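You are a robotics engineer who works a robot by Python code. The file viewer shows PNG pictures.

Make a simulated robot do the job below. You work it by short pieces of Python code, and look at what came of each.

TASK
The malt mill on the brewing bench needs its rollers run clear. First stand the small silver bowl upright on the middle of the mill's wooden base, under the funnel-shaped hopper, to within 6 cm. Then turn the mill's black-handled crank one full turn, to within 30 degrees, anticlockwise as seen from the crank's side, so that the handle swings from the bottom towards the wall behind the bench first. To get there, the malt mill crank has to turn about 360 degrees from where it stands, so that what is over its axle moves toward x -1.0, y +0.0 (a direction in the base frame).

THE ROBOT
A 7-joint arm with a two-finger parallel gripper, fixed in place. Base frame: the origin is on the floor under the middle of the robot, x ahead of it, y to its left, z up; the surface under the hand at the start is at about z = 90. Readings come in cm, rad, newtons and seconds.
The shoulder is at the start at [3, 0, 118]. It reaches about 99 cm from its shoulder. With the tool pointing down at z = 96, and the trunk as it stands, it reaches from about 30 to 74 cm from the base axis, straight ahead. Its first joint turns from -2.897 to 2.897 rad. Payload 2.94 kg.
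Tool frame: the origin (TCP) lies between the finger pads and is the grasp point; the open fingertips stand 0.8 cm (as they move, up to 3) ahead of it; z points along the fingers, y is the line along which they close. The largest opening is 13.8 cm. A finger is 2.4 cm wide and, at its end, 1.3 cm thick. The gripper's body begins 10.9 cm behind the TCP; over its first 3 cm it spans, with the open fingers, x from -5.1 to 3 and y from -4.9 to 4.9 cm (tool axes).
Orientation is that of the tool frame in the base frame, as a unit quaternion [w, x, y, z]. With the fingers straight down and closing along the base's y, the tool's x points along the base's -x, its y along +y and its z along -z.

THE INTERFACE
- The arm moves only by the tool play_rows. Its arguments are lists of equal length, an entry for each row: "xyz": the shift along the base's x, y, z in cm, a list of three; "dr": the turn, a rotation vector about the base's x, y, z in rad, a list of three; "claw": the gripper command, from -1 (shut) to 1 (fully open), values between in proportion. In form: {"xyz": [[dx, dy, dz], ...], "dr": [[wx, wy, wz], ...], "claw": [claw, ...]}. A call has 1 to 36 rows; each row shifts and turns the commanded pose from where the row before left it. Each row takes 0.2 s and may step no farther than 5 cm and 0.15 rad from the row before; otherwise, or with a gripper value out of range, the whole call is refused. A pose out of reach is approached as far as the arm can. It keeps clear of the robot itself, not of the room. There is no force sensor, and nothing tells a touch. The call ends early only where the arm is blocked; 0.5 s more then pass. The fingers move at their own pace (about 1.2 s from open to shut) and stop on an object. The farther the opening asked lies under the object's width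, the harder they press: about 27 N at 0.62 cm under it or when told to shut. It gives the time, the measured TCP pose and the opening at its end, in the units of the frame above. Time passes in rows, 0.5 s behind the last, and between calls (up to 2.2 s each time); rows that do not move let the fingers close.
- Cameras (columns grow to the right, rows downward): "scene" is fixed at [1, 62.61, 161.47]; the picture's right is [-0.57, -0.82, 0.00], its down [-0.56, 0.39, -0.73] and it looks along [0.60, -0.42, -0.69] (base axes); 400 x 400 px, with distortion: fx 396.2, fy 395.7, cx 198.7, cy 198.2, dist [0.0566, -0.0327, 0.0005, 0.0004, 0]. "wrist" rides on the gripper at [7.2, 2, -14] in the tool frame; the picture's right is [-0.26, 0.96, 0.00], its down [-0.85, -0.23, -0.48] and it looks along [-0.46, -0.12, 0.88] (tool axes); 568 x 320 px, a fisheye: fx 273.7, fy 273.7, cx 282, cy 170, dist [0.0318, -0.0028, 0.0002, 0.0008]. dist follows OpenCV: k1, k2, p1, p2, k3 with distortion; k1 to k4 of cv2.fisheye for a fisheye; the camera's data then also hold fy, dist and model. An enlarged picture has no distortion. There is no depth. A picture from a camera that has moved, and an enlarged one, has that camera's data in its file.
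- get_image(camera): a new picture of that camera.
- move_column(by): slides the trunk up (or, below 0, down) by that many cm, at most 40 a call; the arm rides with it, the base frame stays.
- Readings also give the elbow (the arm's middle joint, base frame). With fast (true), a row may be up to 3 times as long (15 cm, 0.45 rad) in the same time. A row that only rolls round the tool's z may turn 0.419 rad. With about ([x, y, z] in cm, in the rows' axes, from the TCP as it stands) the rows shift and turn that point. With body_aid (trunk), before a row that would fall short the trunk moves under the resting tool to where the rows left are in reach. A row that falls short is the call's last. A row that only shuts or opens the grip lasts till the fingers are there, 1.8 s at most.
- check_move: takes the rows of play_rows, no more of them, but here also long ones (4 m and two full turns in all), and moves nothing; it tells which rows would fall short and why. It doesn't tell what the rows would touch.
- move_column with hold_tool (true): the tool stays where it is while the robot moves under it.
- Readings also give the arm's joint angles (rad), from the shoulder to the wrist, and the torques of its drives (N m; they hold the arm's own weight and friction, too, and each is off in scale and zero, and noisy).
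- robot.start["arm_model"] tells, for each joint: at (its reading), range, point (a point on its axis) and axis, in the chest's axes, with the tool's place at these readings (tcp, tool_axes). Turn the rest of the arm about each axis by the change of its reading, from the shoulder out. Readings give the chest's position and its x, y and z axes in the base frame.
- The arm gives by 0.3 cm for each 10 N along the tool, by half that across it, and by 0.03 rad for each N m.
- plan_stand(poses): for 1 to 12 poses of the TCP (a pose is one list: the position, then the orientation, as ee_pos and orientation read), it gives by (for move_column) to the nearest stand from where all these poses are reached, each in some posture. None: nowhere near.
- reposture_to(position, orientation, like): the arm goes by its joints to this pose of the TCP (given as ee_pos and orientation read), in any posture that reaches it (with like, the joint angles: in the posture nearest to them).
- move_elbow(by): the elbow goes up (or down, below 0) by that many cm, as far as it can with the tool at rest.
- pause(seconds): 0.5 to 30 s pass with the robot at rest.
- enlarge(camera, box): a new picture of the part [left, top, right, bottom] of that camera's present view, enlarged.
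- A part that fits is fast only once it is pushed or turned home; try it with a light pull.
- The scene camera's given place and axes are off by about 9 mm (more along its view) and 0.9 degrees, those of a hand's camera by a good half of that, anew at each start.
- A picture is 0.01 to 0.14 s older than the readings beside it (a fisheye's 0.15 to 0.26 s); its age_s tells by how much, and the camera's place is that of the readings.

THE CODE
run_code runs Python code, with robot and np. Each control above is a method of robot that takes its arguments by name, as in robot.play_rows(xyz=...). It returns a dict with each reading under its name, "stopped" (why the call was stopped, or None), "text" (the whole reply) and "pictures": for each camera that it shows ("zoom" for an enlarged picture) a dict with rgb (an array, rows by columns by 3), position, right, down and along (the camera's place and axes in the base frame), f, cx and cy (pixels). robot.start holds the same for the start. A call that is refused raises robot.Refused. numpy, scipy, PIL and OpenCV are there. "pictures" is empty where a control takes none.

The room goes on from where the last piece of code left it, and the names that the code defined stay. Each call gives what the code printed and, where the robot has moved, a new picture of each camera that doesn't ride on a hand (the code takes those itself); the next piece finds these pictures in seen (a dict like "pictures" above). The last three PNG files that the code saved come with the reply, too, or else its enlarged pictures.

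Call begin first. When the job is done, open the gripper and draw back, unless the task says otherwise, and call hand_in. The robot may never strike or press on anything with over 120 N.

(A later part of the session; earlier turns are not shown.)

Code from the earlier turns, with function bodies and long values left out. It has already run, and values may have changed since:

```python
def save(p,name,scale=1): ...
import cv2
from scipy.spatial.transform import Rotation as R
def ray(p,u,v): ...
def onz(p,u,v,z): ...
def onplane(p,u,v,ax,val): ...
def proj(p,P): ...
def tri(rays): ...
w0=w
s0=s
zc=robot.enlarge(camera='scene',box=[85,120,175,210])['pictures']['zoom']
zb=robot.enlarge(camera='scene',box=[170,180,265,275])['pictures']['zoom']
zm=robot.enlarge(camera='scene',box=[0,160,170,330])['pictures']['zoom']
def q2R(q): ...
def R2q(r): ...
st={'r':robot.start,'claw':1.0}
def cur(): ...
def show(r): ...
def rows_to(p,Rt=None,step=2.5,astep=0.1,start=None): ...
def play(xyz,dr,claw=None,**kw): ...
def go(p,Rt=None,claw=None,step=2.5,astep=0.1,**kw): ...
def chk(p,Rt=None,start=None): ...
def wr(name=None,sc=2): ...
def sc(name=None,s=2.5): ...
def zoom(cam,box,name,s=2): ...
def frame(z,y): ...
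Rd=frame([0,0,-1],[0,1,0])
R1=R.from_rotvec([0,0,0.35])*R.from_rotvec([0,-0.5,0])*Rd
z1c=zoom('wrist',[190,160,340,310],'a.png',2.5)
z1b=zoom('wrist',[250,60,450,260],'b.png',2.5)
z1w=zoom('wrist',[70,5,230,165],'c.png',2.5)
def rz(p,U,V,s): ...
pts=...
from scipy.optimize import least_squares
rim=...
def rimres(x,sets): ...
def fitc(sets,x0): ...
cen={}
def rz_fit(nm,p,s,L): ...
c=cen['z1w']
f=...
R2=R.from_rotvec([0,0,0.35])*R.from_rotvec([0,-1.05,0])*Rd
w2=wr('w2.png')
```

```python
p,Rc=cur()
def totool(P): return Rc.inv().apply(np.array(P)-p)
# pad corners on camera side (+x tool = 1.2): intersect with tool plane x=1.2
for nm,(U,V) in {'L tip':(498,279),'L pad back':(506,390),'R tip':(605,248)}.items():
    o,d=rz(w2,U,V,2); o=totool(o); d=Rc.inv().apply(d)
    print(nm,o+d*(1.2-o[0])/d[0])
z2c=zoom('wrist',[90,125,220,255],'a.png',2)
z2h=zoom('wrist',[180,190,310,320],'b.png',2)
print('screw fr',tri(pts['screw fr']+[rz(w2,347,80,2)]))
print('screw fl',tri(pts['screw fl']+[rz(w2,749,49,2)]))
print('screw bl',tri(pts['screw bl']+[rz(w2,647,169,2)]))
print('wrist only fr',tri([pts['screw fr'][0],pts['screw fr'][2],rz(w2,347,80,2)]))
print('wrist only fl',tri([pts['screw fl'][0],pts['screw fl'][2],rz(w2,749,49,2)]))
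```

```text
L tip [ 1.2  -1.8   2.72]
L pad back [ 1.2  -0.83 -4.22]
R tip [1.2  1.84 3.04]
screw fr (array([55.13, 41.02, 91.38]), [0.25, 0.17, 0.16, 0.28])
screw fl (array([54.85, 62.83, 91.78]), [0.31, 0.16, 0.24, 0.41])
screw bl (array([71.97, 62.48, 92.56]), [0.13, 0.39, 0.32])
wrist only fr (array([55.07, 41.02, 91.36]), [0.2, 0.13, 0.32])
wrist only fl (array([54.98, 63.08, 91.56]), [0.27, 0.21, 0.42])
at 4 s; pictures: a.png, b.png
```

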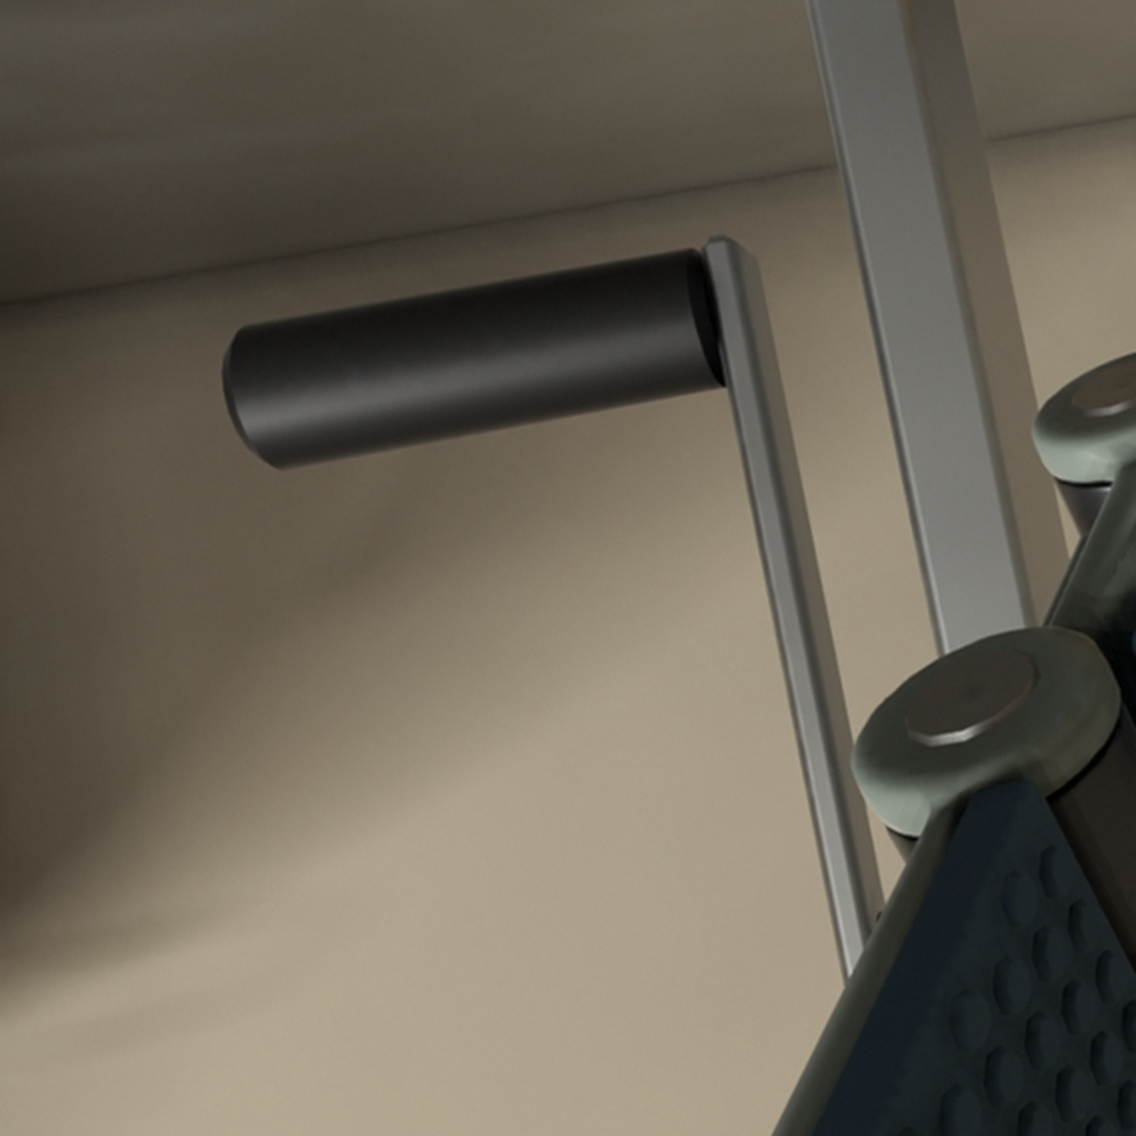

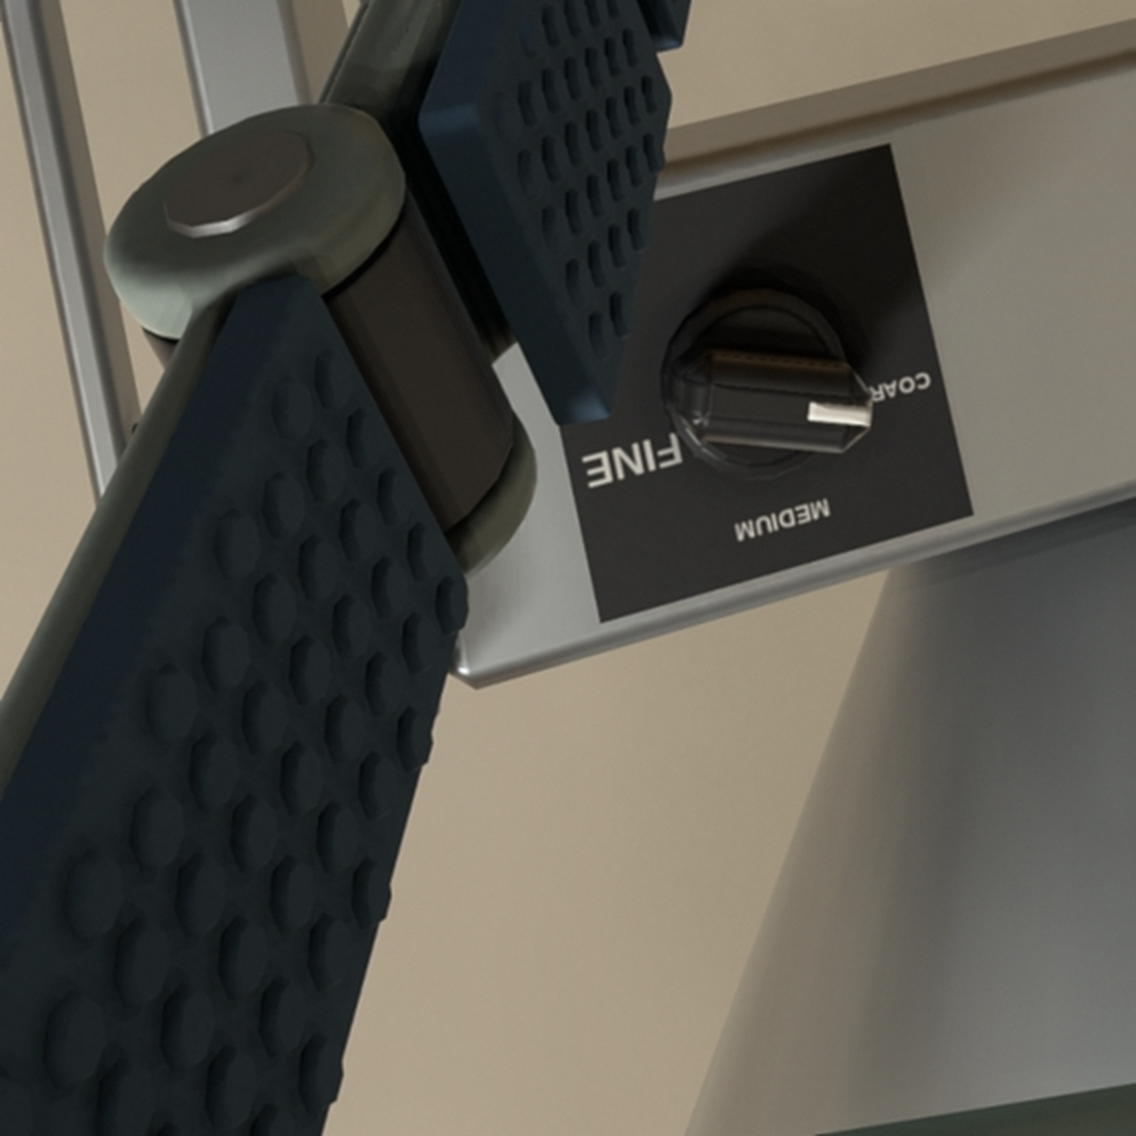

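```python
go([42,36,113],R1)
t=np.radians(16)
zg=np.array([np.sin(t),0,-np.cos(t)])
Rg=frame(zg,[-1,0,0])
G=np.array([40.7,24.3,97.3])
chk(G-zg*9,Rg)
print(robot.plan_stand(poses=[list(G)+R2q(Rg),[55,51.8,99]+R2q(Rg),[38,51.8,101]+R2q(Rg)])['text'])
```

```text
pos [42.1, 36.16, 112.72] q [0.246, -0.17, 0.953, 0.047] grip 3.45 stopped None
  joints [-0.654, 0.19, 0.237, 1.958, -0.515, 0.609, 0.892] elbow [10.84, 6.89, 153.23] tq [0.23, -11.56, -0.86, -7.68, -0.6, -0.64, 0.2] trunk [-40.0, 5.4]
every row is in reach
by: None
at 6 s; pictures: scene
```

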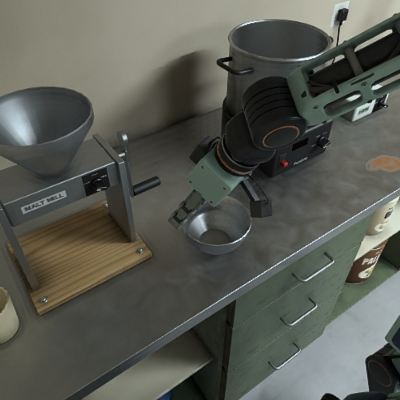

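```python
for P in (G,[55,51.8,99],[54,51,99],[52,50,99],[38,51.8,101]):
    print(P,robot.plan_stand(poses=[[float(a) for a in P]+R2q(Rg)])['text'])
chk([55,51.8,99],Rg)
```

```text
[40.7 24.3 97.3] by: 0.0
[55, 51.8, 99] by: None
[54, 51, 99] by: 0.0
[52, 50, 99] by: 0.0
[38, 51.8, 101] by: 0.0
every row is in reach
at 6 s; pictures: scene
```

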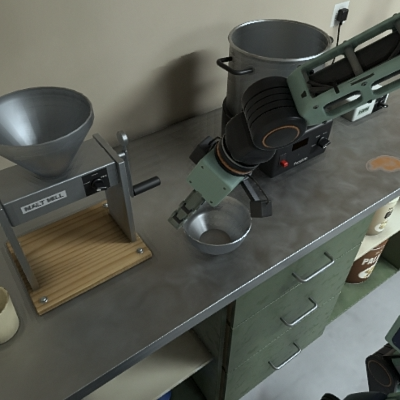

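```python
go(G-zg*14,Rg,claw=-0.3)
go(G-zg*6.5,Rg)
w3=wr('w3.png')
zs=zoom('scene',[150,150,290,290],'zs.png')
```

```text
pos [36.83, 24.42, 110.98] q [0.099, -0.699, 0.701, -0.101] grip 4.87 stopped None
  joints [-0.412, 0.047, 0.346, 2.121, -0.298, 0.792, -0.623] elbow [7.13, 3.02, 154.0] tq [0.13, -7.9, -0.39, -7.36, -0.55, -0.21, 0.16] trunk [-40.0, 5.4]
pos [39.09, 24.16, 103.57] q [-0.099, 0.702, -0.699, 0.096] grip 4.87 stopped None
  joints [-0.419, 0.215, 0.311, 2.168, -0.443, 0.599, -0.515] elbow [12.6, 5.34, 152.61] tq [0.35, -9.86, -0.55, -6.38, -0.49, -0.13, 0.23] trunk [-40.0, 5.4]
at 11 s; pictures: scene, w3.png, zs.png
```

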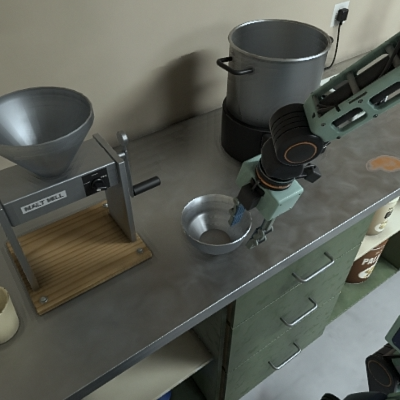

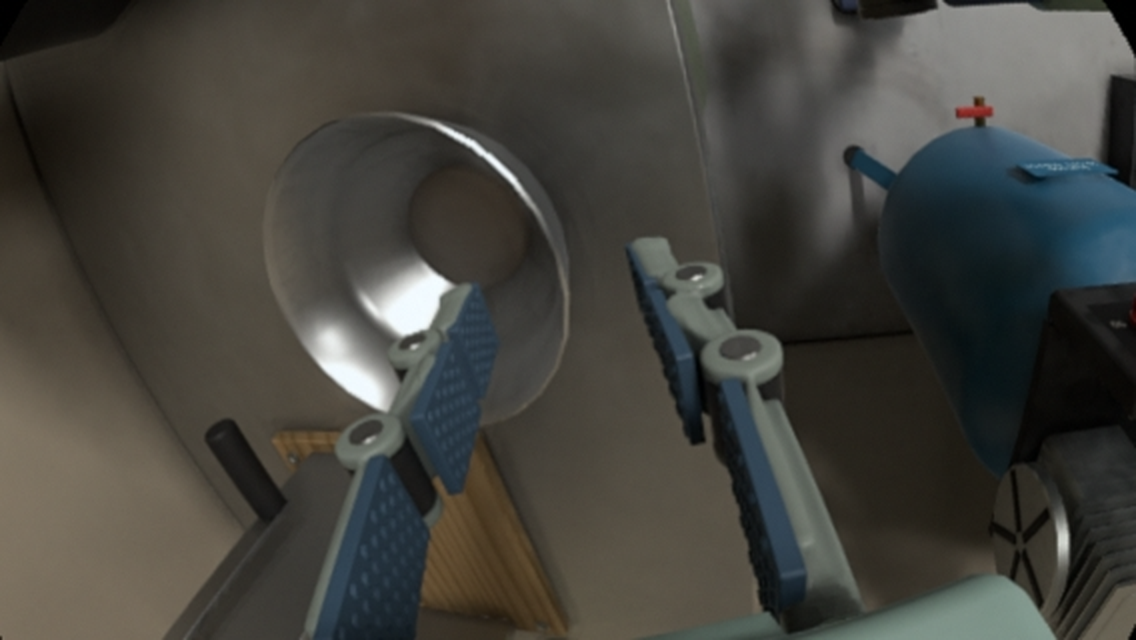

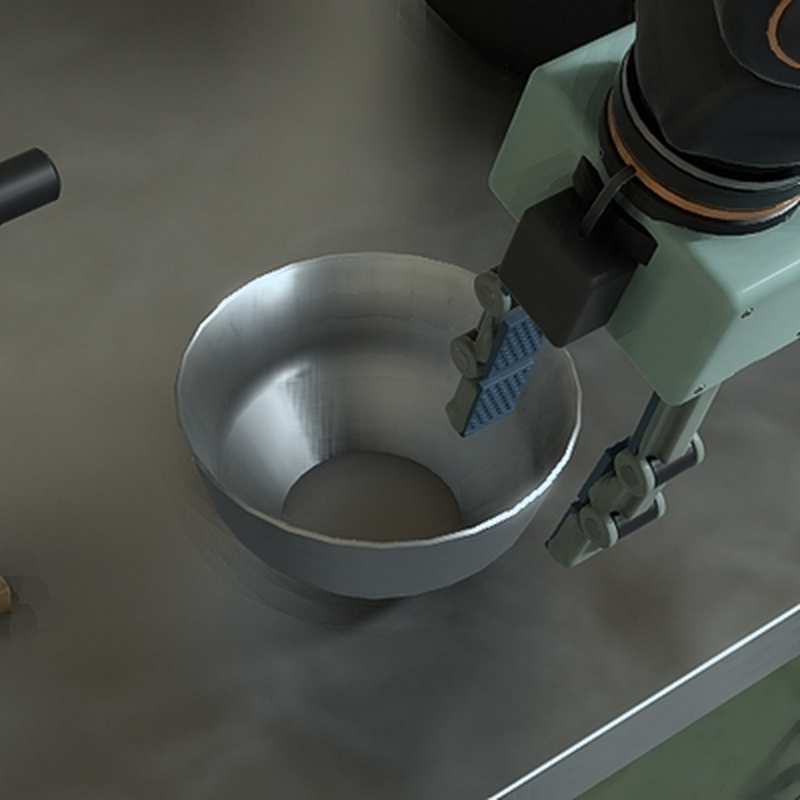

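```python
r3=(w3,2,[(264,235),(275,180),(305,140),(345,117),(390,112),(440,121),(490,150),(535,205),(561,260),(570,305),(565,345),(545,390),(510,418),(340,385),(300,340),(275,290)])
for sets in ([rim[0],rim[2],r3],rim+[r3]):
    f=least_squares(rimres,[48.5,24.3,97,7.5],args=(sets,)); print(f.x,np.std(f.fun))
f=least_squares(lambda x:rimres([x[0],x[1],x[2],8.0],[r3]),[48,24,97.8]); print(f.x,np.std(f.fun))
```

```text
[48.39 24.26 98.02  7.98] 0.13626463486288032
[48.61 24.35 97.79  8.01] 0.19282951520280725
[48.65 24.26 97.87] 0.06784456103830187
at 11 s; pictures: none, as the robot has not moved
```

```python
G=np.array([40.75,24.3,97.5])
go(G,Rg,step=1.0)
w4=wr('w4.png')
zs=zoom('scene',[170,170,280,280],'zs.png')
```

```text
pos [40.58, 24.59, 97.33] q [0.098, -0.7, 0.701, -0.099] grip 4.87 stopped None
  joints [-0.492, 0.375, 0.216, 2.168, -0.609, 0.463, -0.354] elbow [16.84, 8.48, 150.23] tq [0.44, -12.21, 0.24, -5.06, -0.31, -0.26, 0.18] trunk [-40.0, 5.4]
at 12 s; pictures: scene, w4.png, zs.png
```

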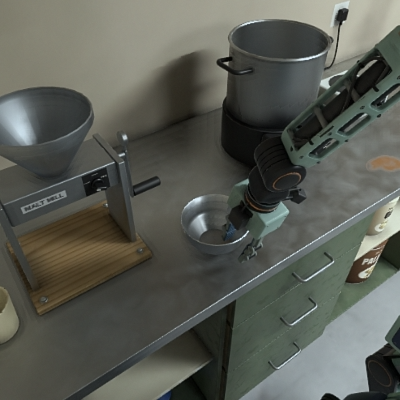

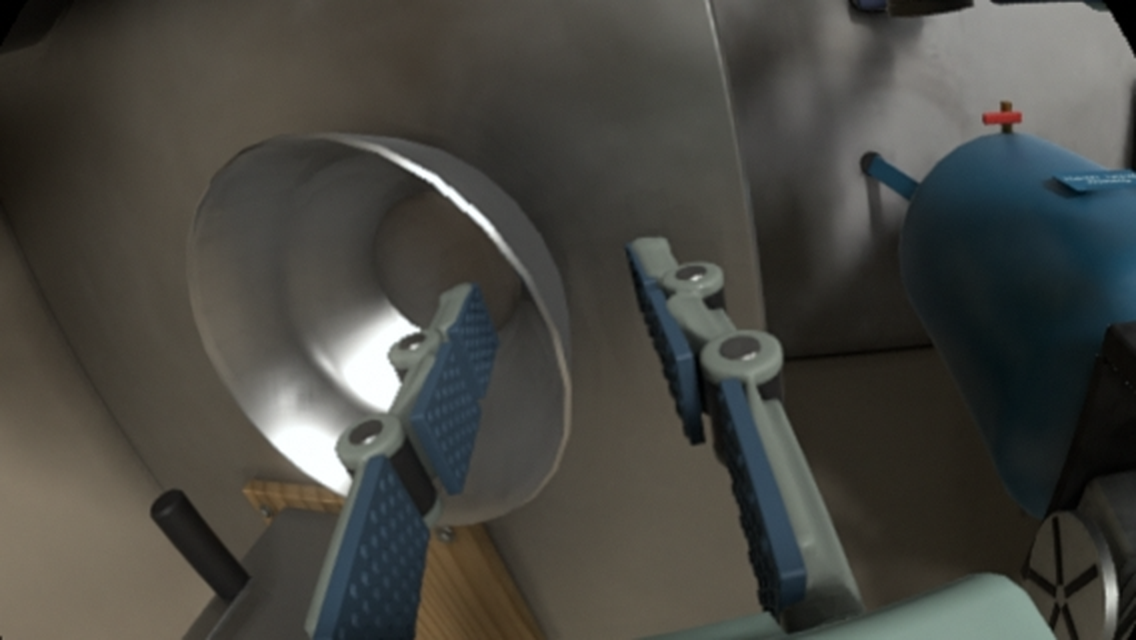

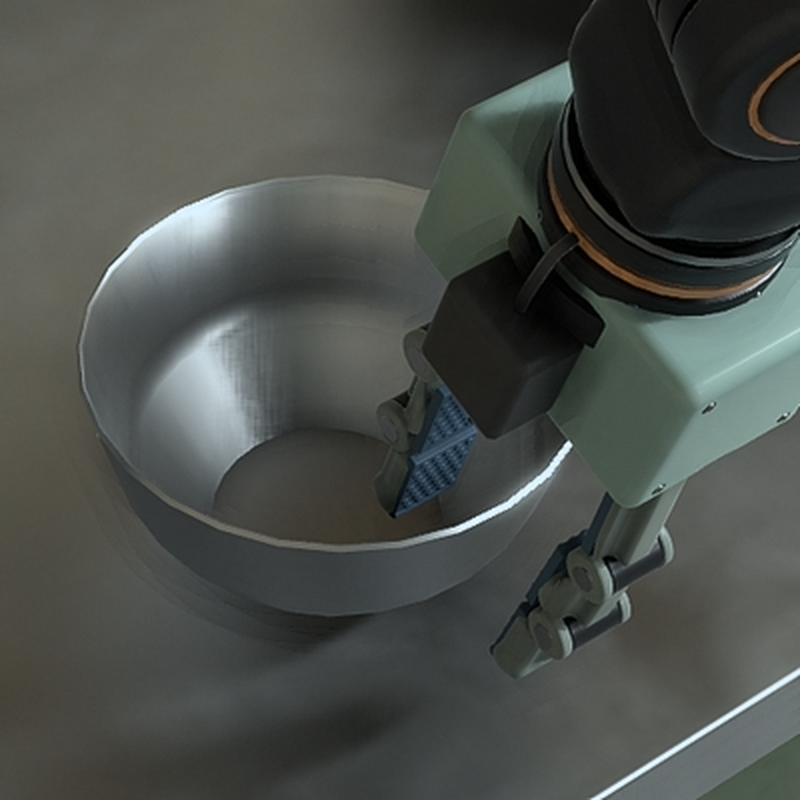

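```python
Z=[0.,0.,0.]
cl=list(np.linspace(-0.4,-1,7))+[-1,-1]
r=play([Z]*len(cl),[Z]*len(cl),cl); show(r)
w5=wr('w5.png')
zs=zoom('scene',[170,170,280,280],'zs.png')
```

```text
pos [40.59, 24.59, 97.34] q [0.097, -0.7, 0.701, -0.1] grip 0.27 stopped None
  joints [-0.492, 0.375, 0.218, 2.166, -0.609, 0.463, -0.356] elbow [16.84, 8.48, 150.23] tq [0.48, -11.82, -0.14, -5.24, -0.36, -0.15, 0.2] trunk [-40.0, 5.4]
at 15 s; pictures: scene, w5.png, zs.png
```

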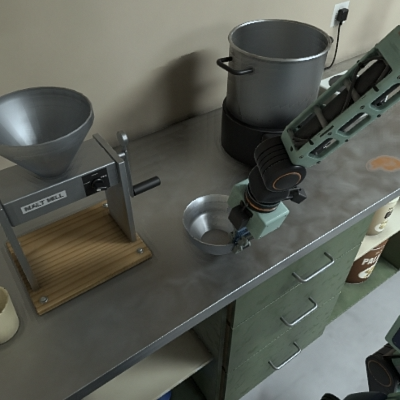

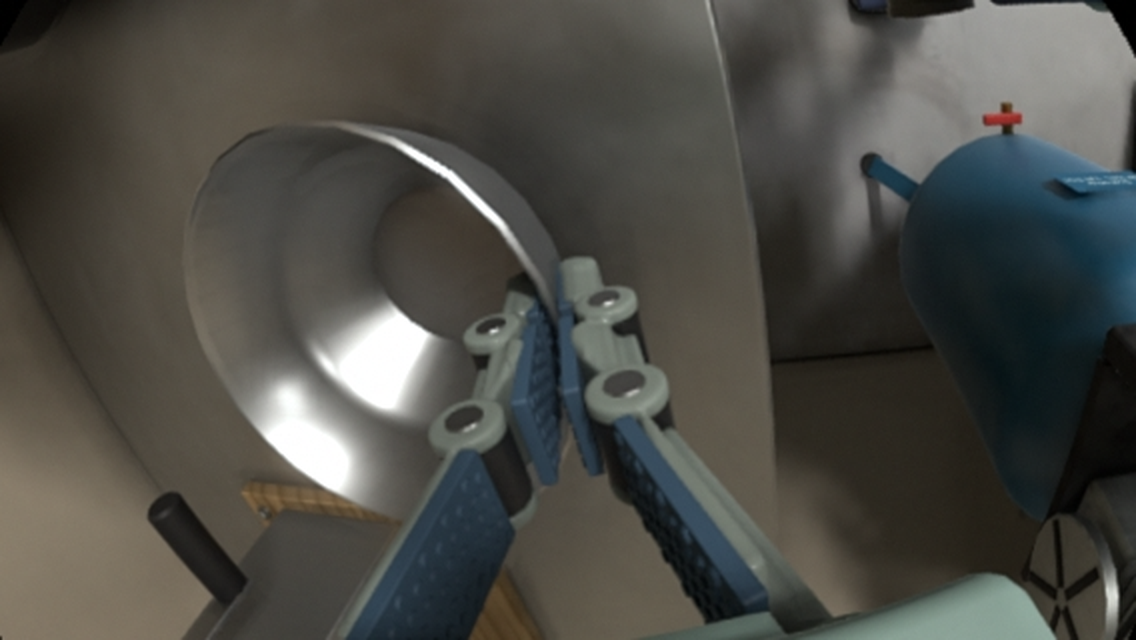

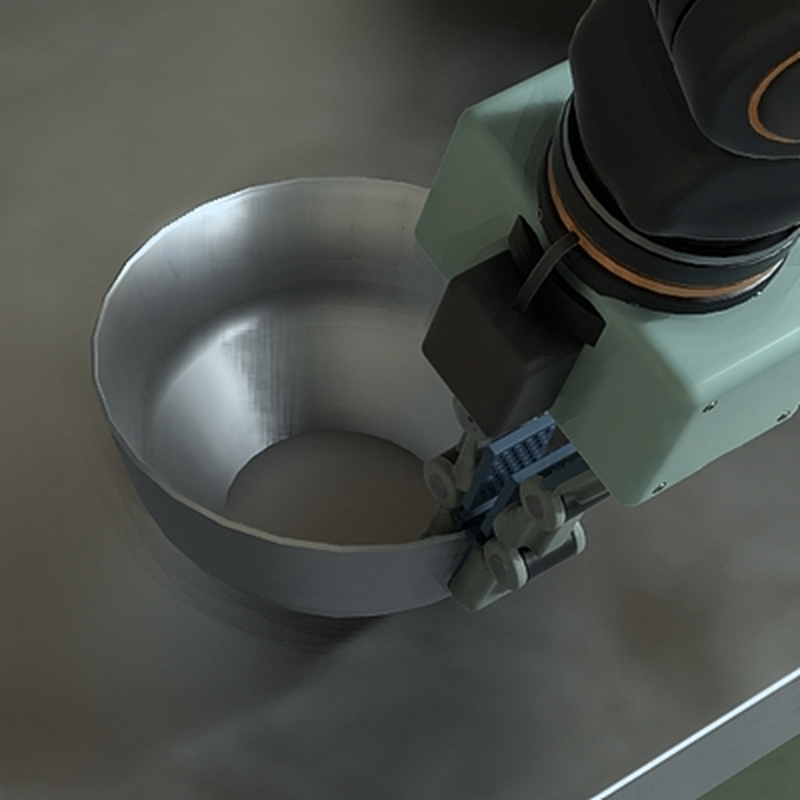

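```python
Gg=cur()[0].copy()
go(Gg+[0,0,4.2],step=0.7)
w6=wr('w6.png')
zs=zoom('scene',[170,160,280,270],'zs.png')
```

```text
pos [40.62, 24.29, 101.67] q [-0.097, 0.701, -0.7, 0.098] grip 0.27 stopped None
  joints [-0.424, 0.288, 0.284, 2.14, -0.496, 0.564, -0.48] elbow [14.57, 6.4, 151.49] tq [0.54, -10.93, -0.15, -6.58, -0.48, -0.28, 0.21] trunk [-40.0, 5.4]
at 17 s; pictures: scene, w6.png, zs.png
```

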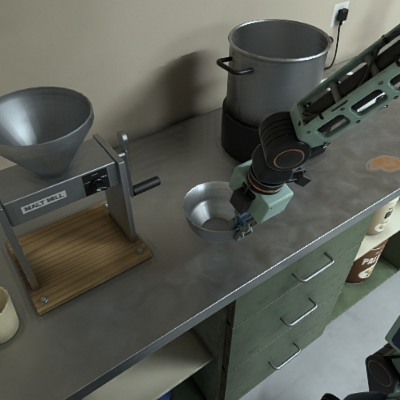

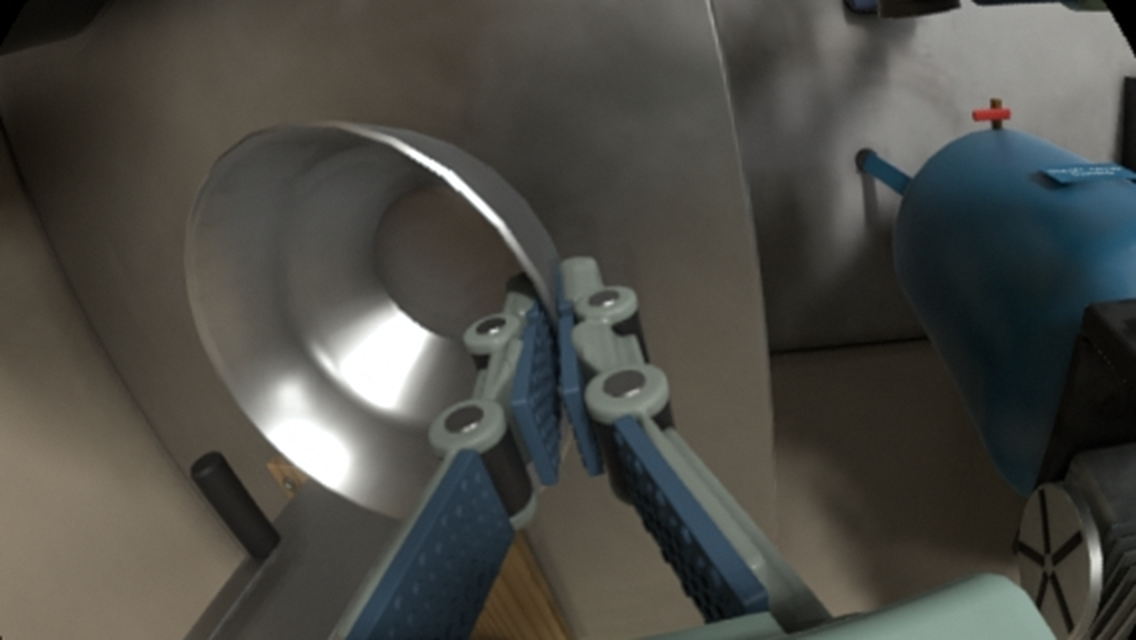

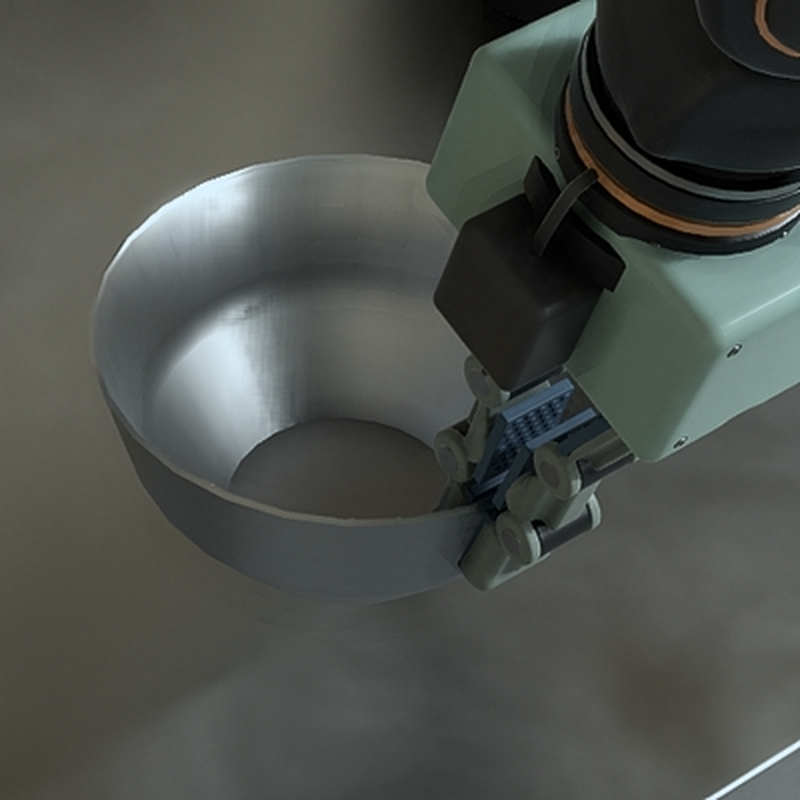

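```python
go([37.5,30,101.6],Rg,step=1.2)
go([37.5,52.2,101.6],Rg,step=1.5)
w7=wr('w7.png')
s7=sc('s7.png')
```

```text
pos [37.7, 30.19, 101.5] q [0.1, -0.7, 0.7, -0.099] grip 0.27 stopped None
  joints [-0.576, 0.326, 0.302, 2.087, -0.543, 0.621, -0.29] elbow [14.81, 8.96, 151.32] tq [0.79, -12.35, 0.3, -6.18, -0.48, -0.19, 0.16] trunk [-40.0, 5.4]
pos [37.31, 52.29, 101.47] q [0.1, -0.698, 0.702, -0.101] grip 0.27 stopped None
  joints [-0.899, 0.759, 0.321, 1.361, -0.576, 0.998, -0.14] elbow [19.04, 21.8, 141.9] tq [0.61, -19.18, 1.18, -7.33, -0.68, -0.11, 0.14] trunk [-40.0, 5.4]
at 22 s; pictures: scene, w7.png, s7.png
```

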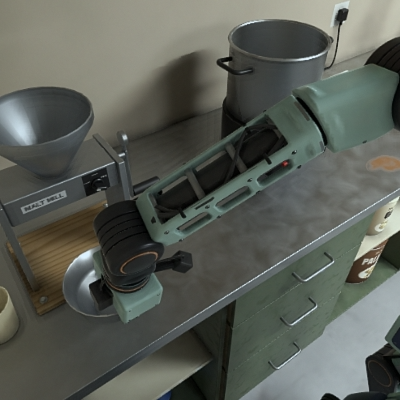

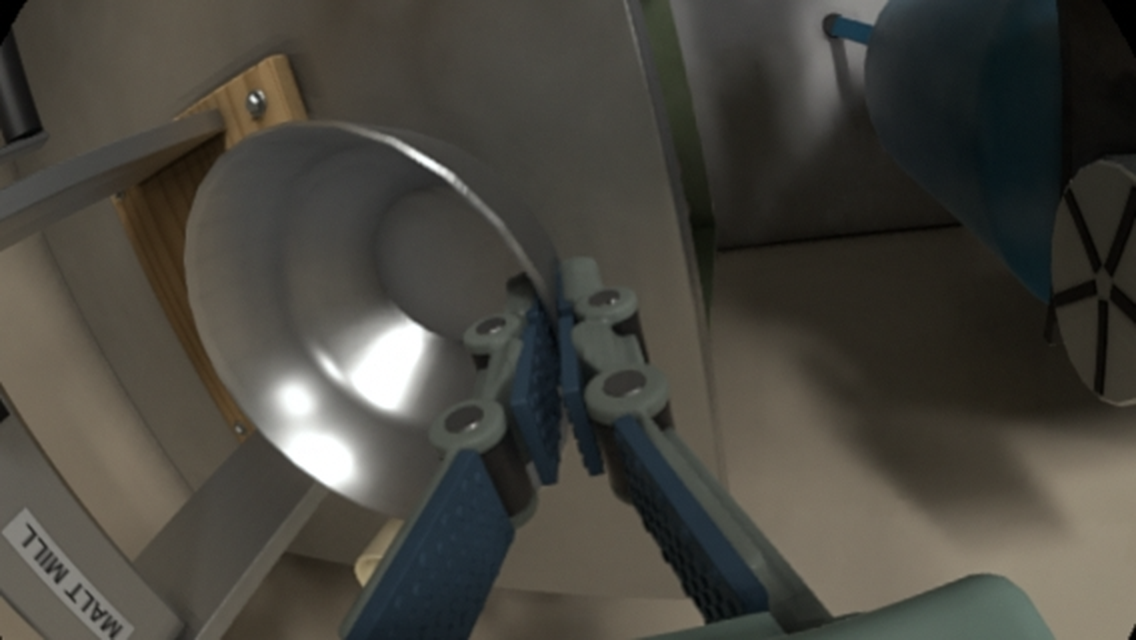

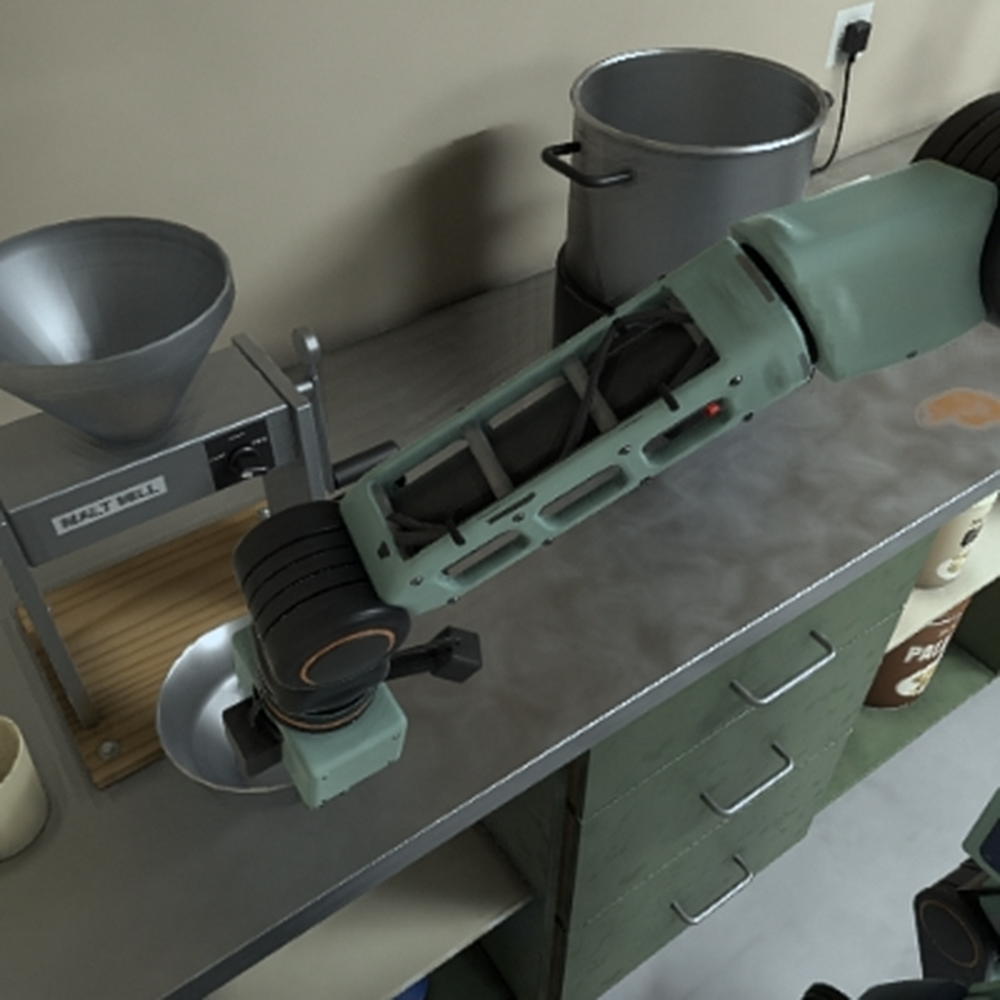

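```python
zh=zoom('scene',[0,75,120,195],'a.png',2.5)
zw=zoom('scene',[50,185,200,335],'b.png',2.5)
```

```text
at 22 s; pictures: a.png, b.png
```

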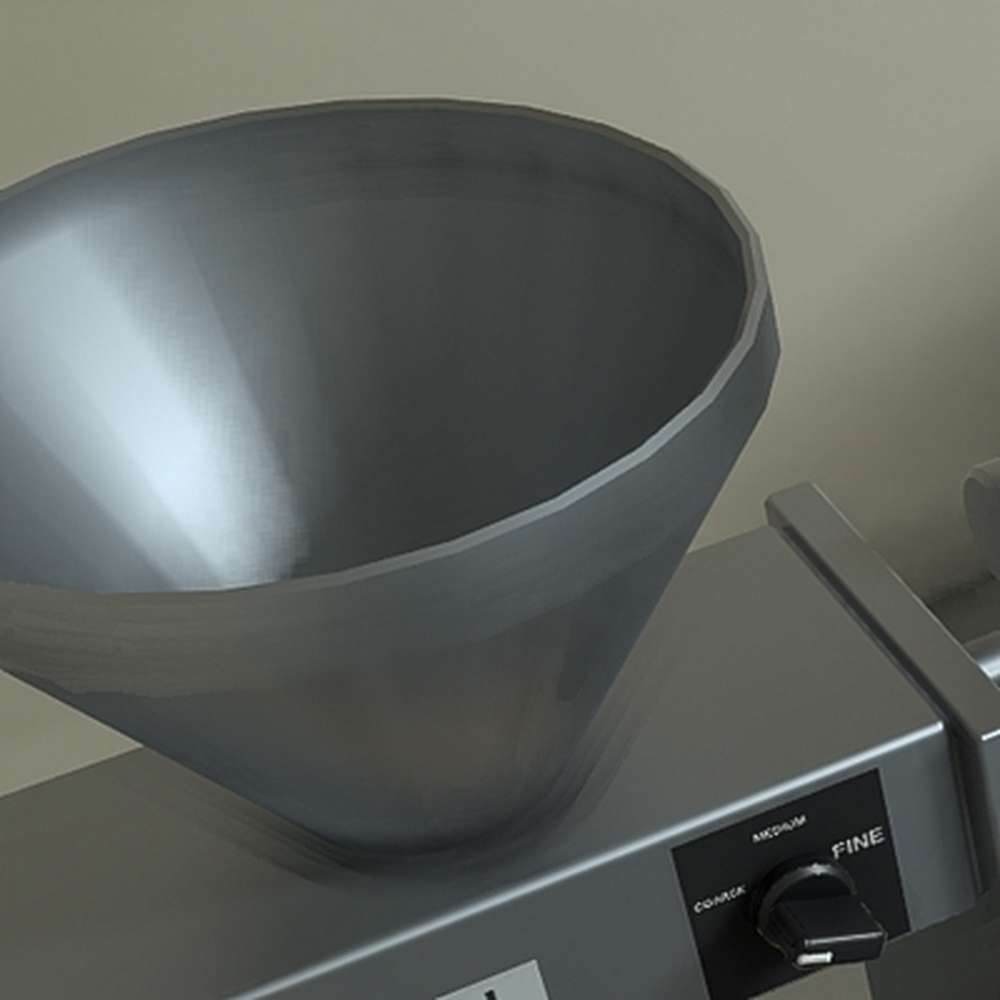

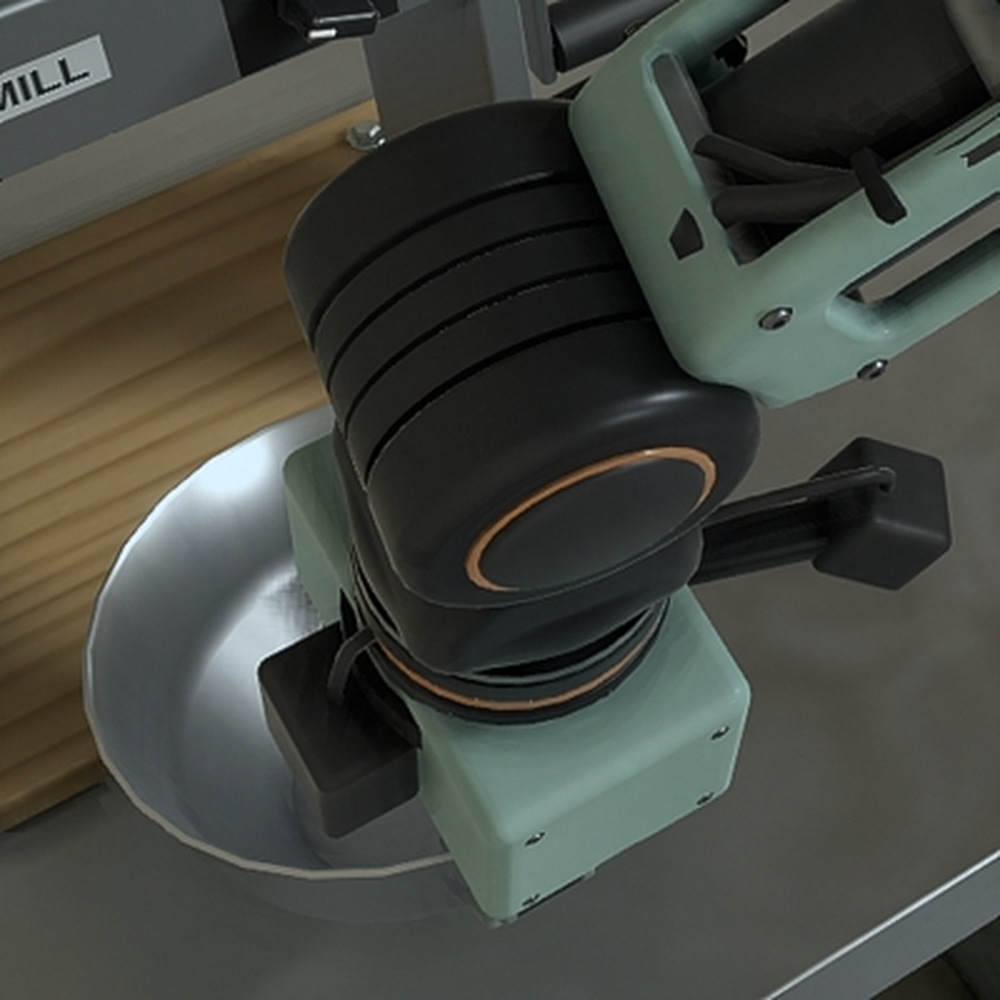

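```python
H=[(zh,2.5,[(0,188),(150,132),(340,99),(430,97),(520,105),(605,122),(675,150),(730,193),(760,240),(767,290),(755,345),(710,403),(645,460),(560,511),(450,553),(340,585),(225,598),(100,597)])]
for c in ([63.8,51.8],[64.2,52.2]):
    f=least_squares(lambda x:rimres([c[0],c[1],x[0],x[1]],H),[128,10]);print('hopper',f.x,np.std(f.fun))
f=least_squares(lambda x:rimres([x[2],51.8,x[0],x[1]],H),[128,10,64]);print('hopper',f.x,np.std(f.fun))
f=least_squares(lambda x:rimres([63.8,x[2],x[0],x[1]],H),[128,10,52]);print('hopper',f.x,np.std(f.fun))
am=robot.start['arm_model']
def fk(q,chest=None):
    if chest is None: chest=np.array(st['r']['chest position'])
    Rm=R.identity(); T=np.zeros(3); P=[];A=[]
    for i in range(7):
        pt=np.array(am['point'][i]); ax=np.array(am['axis'][i]); ax=ax/np.linalg.norm(ax)
        pw=Rm.apply(pt)+T; aw=Rm.apply(ax); P.append(pw+chest);A.append(aw)
        Ri=R.from_rotvec(aw*(q[i]-am['at'][i]))
        T=Ri.apply(T-pw)+pw; Rm=Ri*Rm
    return np.array(P),np.array(A),Rm.apply(am['tcp'])+T+chest,Rm*R.from_matrix(np.array(am['tool_axes']).T)
P,A,tcp,Rt=fk(st['r']['joint angles']); print(P,A[5],tcp,R2q(Rt))
# housing cap centre (592,518) on the joint axis
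print(tri([rz(zw,592,518,2.5),(P[5],A[5])]))
print('px per cm',2.5*zw['f']/((P[5]-zw['position'])@zw['along']))
```

```text
hopper [126.24   9.37] 0.07899367885695457
hopper [126.07   9.6 ] 0.21466074304353755
hopper [126.08   9.43  64.1 ] 0.07478029470474654
hopper [126.25   9.39  51.85] 0.07441511803157541
[[  2.98   0.03 103.98]
 [  2.98   0.03 117.98]
 [  7.61   5.85 125.81]
 [ 19.02  21.94 141.86]
 [ 23.31  32.53 139.29]
 [ 29.66  52.31 127.68]
 [ 31.63  52.3  120.97]] [-0.95  0.14 -0.28] [ 37.31  52.28 101.58] [0.10002274741816669, -0.6991869712088145, 0.700702415495273, -0.10074301072459539]
(array([ 26.5 ,  52.75, 126.76]), [0.03, 0.03])
px per cm 59.542319867284554
at 22 s; pictures: none, as the robot has not moved
```

```python
t=np.radians(18.5)
zg2=np.array([np.sin(t),0,-np.cos(t)]); Rg2=frame(zg2,[-1,0,0])
chk([55,52.2,100.3],Rg2)
go([49,52.2,100.5],Rg2,step=1.0)
w8=wr('w8.png')
zs=zoom('scene',[0,130,180,310],'zs.png',2.5)
```

```text
every row is in reach
pos [49.04, 52.06, 100.64] q [0.114, -0.697, 0.699, -0.113] grip 0.27 stopped None
  joints [-0.798, 0.93, 0.298, 1.068, -0.586, 1.042, -0.342] elbow [23.68, 22.8, 136.91] tq [-0.03, -21.63, 0.51, -7.95, -0.84, -0.29, 0.22] trunk [-40.0, 5.4]
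at 24 s; pictures: scene, w8.png, zs.png
```

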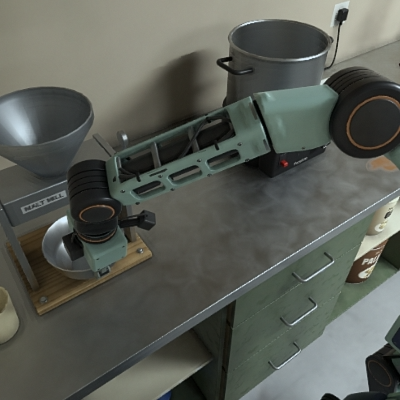

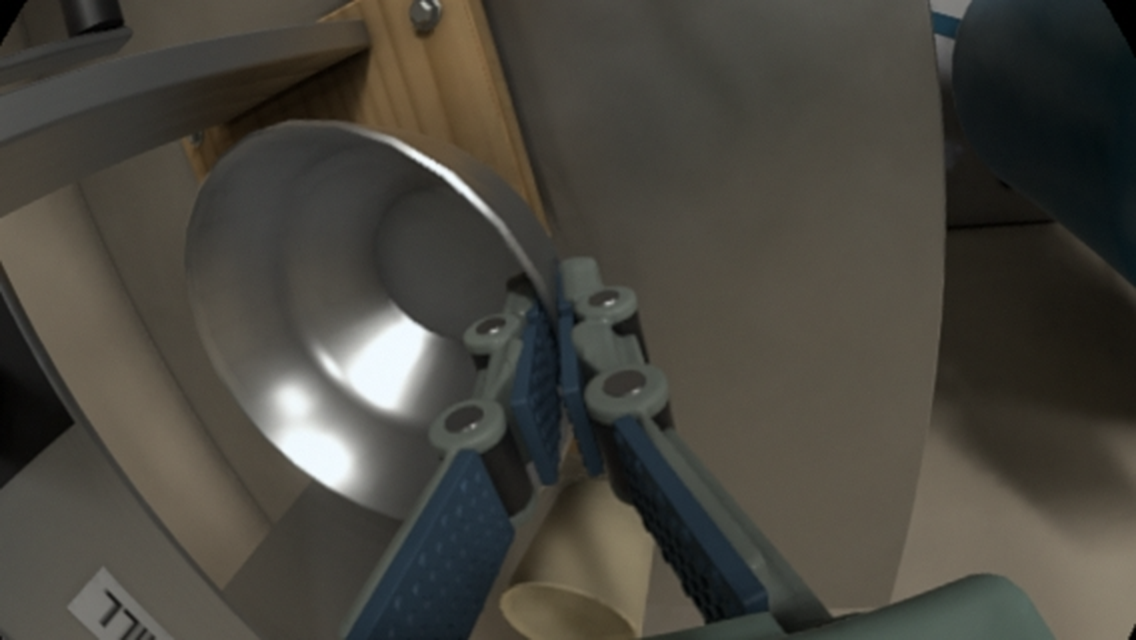

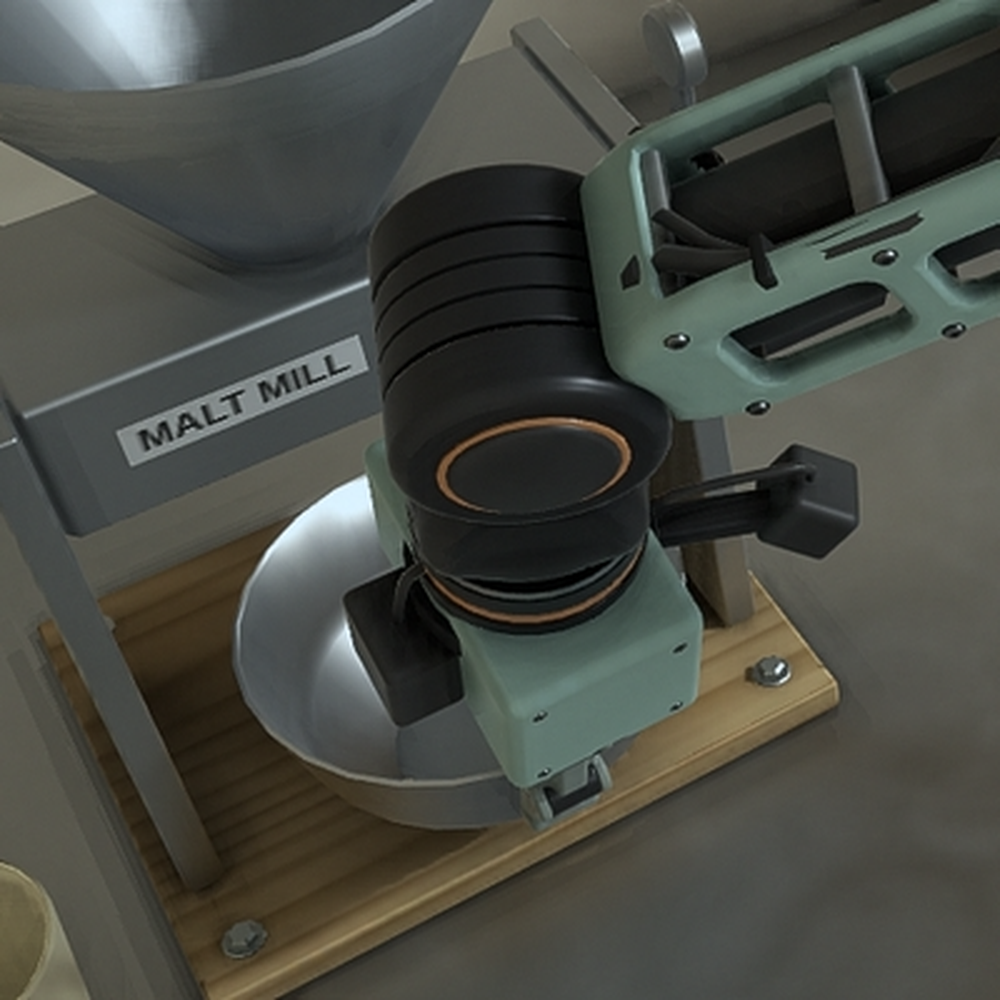

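```python
go([54.8,52.2,100.1],Rg2,step=0.7)
go([54.8,52.2,99.0],Rg2,step=0.3)
w9=wr('w9.png')
zs=zoom('scene',[0,130,180,310],'zs.png',2.5)
```

```text
pos [54.79, 52.21, 100.05] q [-0.112, 0.7, -0.696, 0.114] grip 0.27 stopped None
  joints [-0.766, 1.086, 0.305, 0.777, -0.572, 1.145, -0.492] elbow [26.43, 23.66, 131.91] tq [0.03, -22.88, 0.32, -8.2, -0.84, -0.4, 0.23] trunk [-40.0, 5.4]
pos [54.86, 52.13, 99.16] q [-0.113, 0.698, -0.698, 0.112] grip 0.27 stopped None
  joints [-0.764, 1.093, 0.302, 0.794, -0.574, 1.122, -0.48] elbow [26.4, 23.92, 131.87] tq [0.11, -22.9, 1.02, -8.14, -0.67, -0.26, 0.19] trunk [-40.0, 5.4]
at 28 s; pictures: scene, w9.png, zs.png
```

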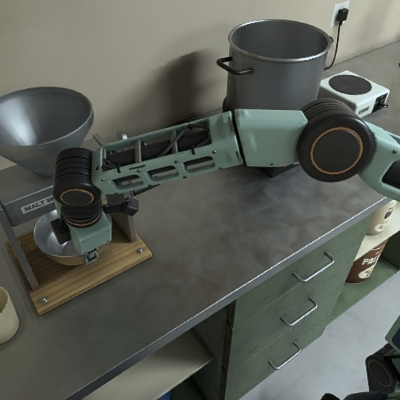

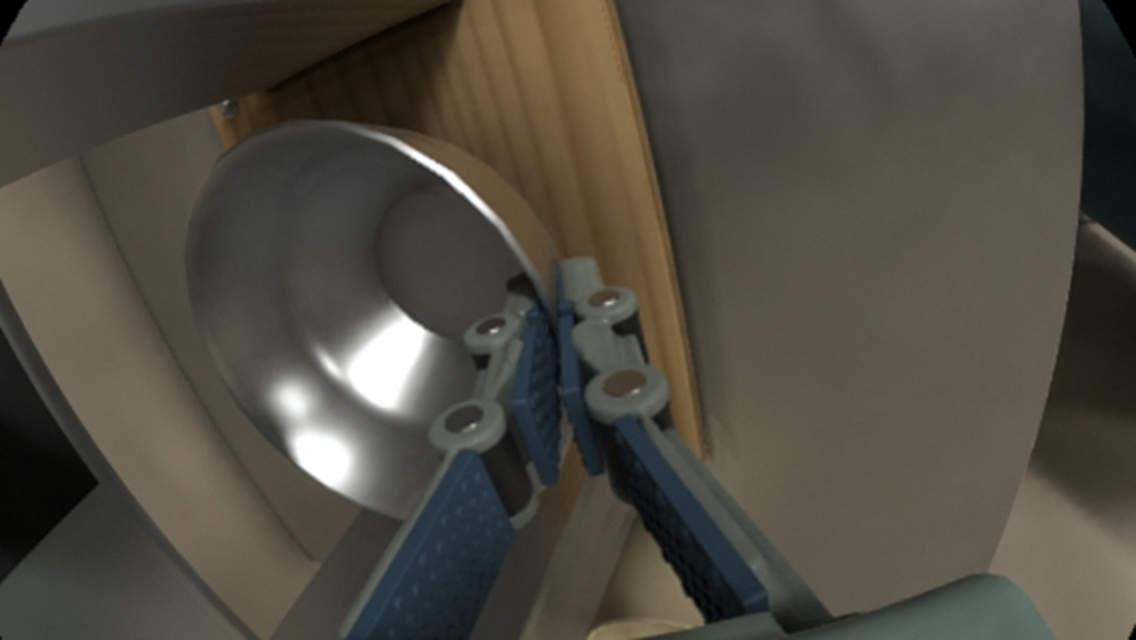

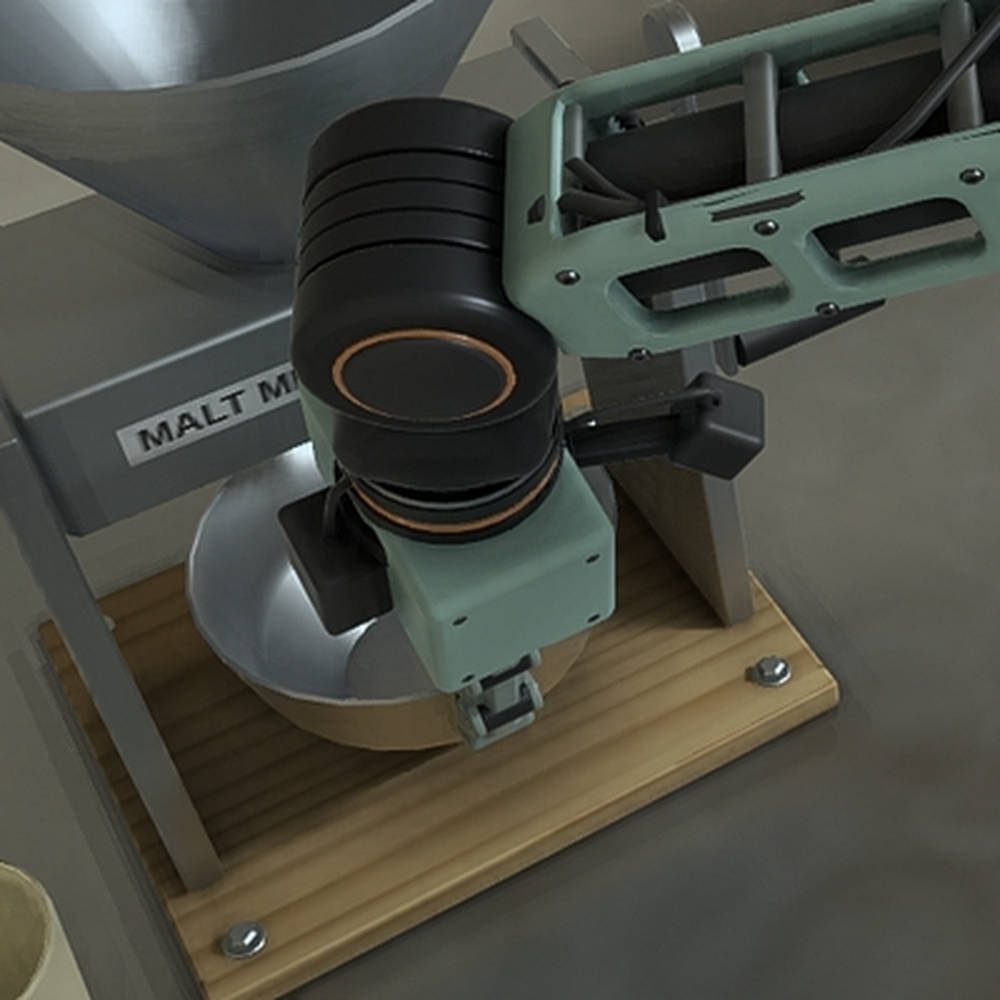

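```python
def gray(p): return cv2.GaussianBlur(np.asarray(p['rgb']).astype(np.float32).mean(2),(0,0),0.8)
for i in range(3):
    r=play([[0,0,-0.125]]*2,[Z]*2); show(r)
    wq=wr()
    a=gray(w9)[50:110,100:260]; b=gray(wq)[50:110,100:260]
    print('  diff',np.abs(a-b).mean(), cv2.phaseCorrelate(a,b))
    if r['joint torques'][1]>-21.3: break
save(wq,'wq.png',2)
```

```text
pos [54.73, 52.19, 98.92] q [-0.112, 0.698, -0.698, 0.113] grip 0.27 stopped None
  joints [-0.764, 1.094, 0.3, 0.796, -0.574, 1.119, -0.476] elbow [26.4, 23.93, 131.64] tq [0.5, -23.24, 0.3, -8.15, -0.79, -0.37, 0.24] trunk [-40.0, 5.4]
  diff 1.429446 ((-0.2569245861479885, -0.1891550636968411), 0.9292003268003464)
pos [54.83, 52.14, 98.7] q [-0.114, 0.698, -0.698, 0.113] grip 0.27 stopped None
  joints [-0.764, 1.096, 0.3, 0.798, -0.574, 1.114, -0.476] elbow [26.27, 23.76, 131.52] tq [0.66, -21.37, -0.05, -7.21, -0.76, -0.22, 0.26] trunk [-40.0, 5.4]
  diff 6.049692 ((-0.1831312723332843, -0.29742989263160524), 0.7575064581632615)
pos [54.79, 52.14, 98.68] q [-0.115, 0.699, -0.696, 0.114] grip 0.27 stopped None
  joints [-0.766, 1.094, 0.297, 0.805, -0.578, 1.108, -0.471] elbow [26.21, 23.67, 131.46] tq [0.43, -20.13, -0.08, -6.49, -0.6, -0.19, 0.22] trunk [-40.0, 5.4]
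  diff 7.0141315 ((-0.4302511886498337, -0.2650989689858143), 0.793201234638691)
at 30 s; pictures: scene, wq.png
```

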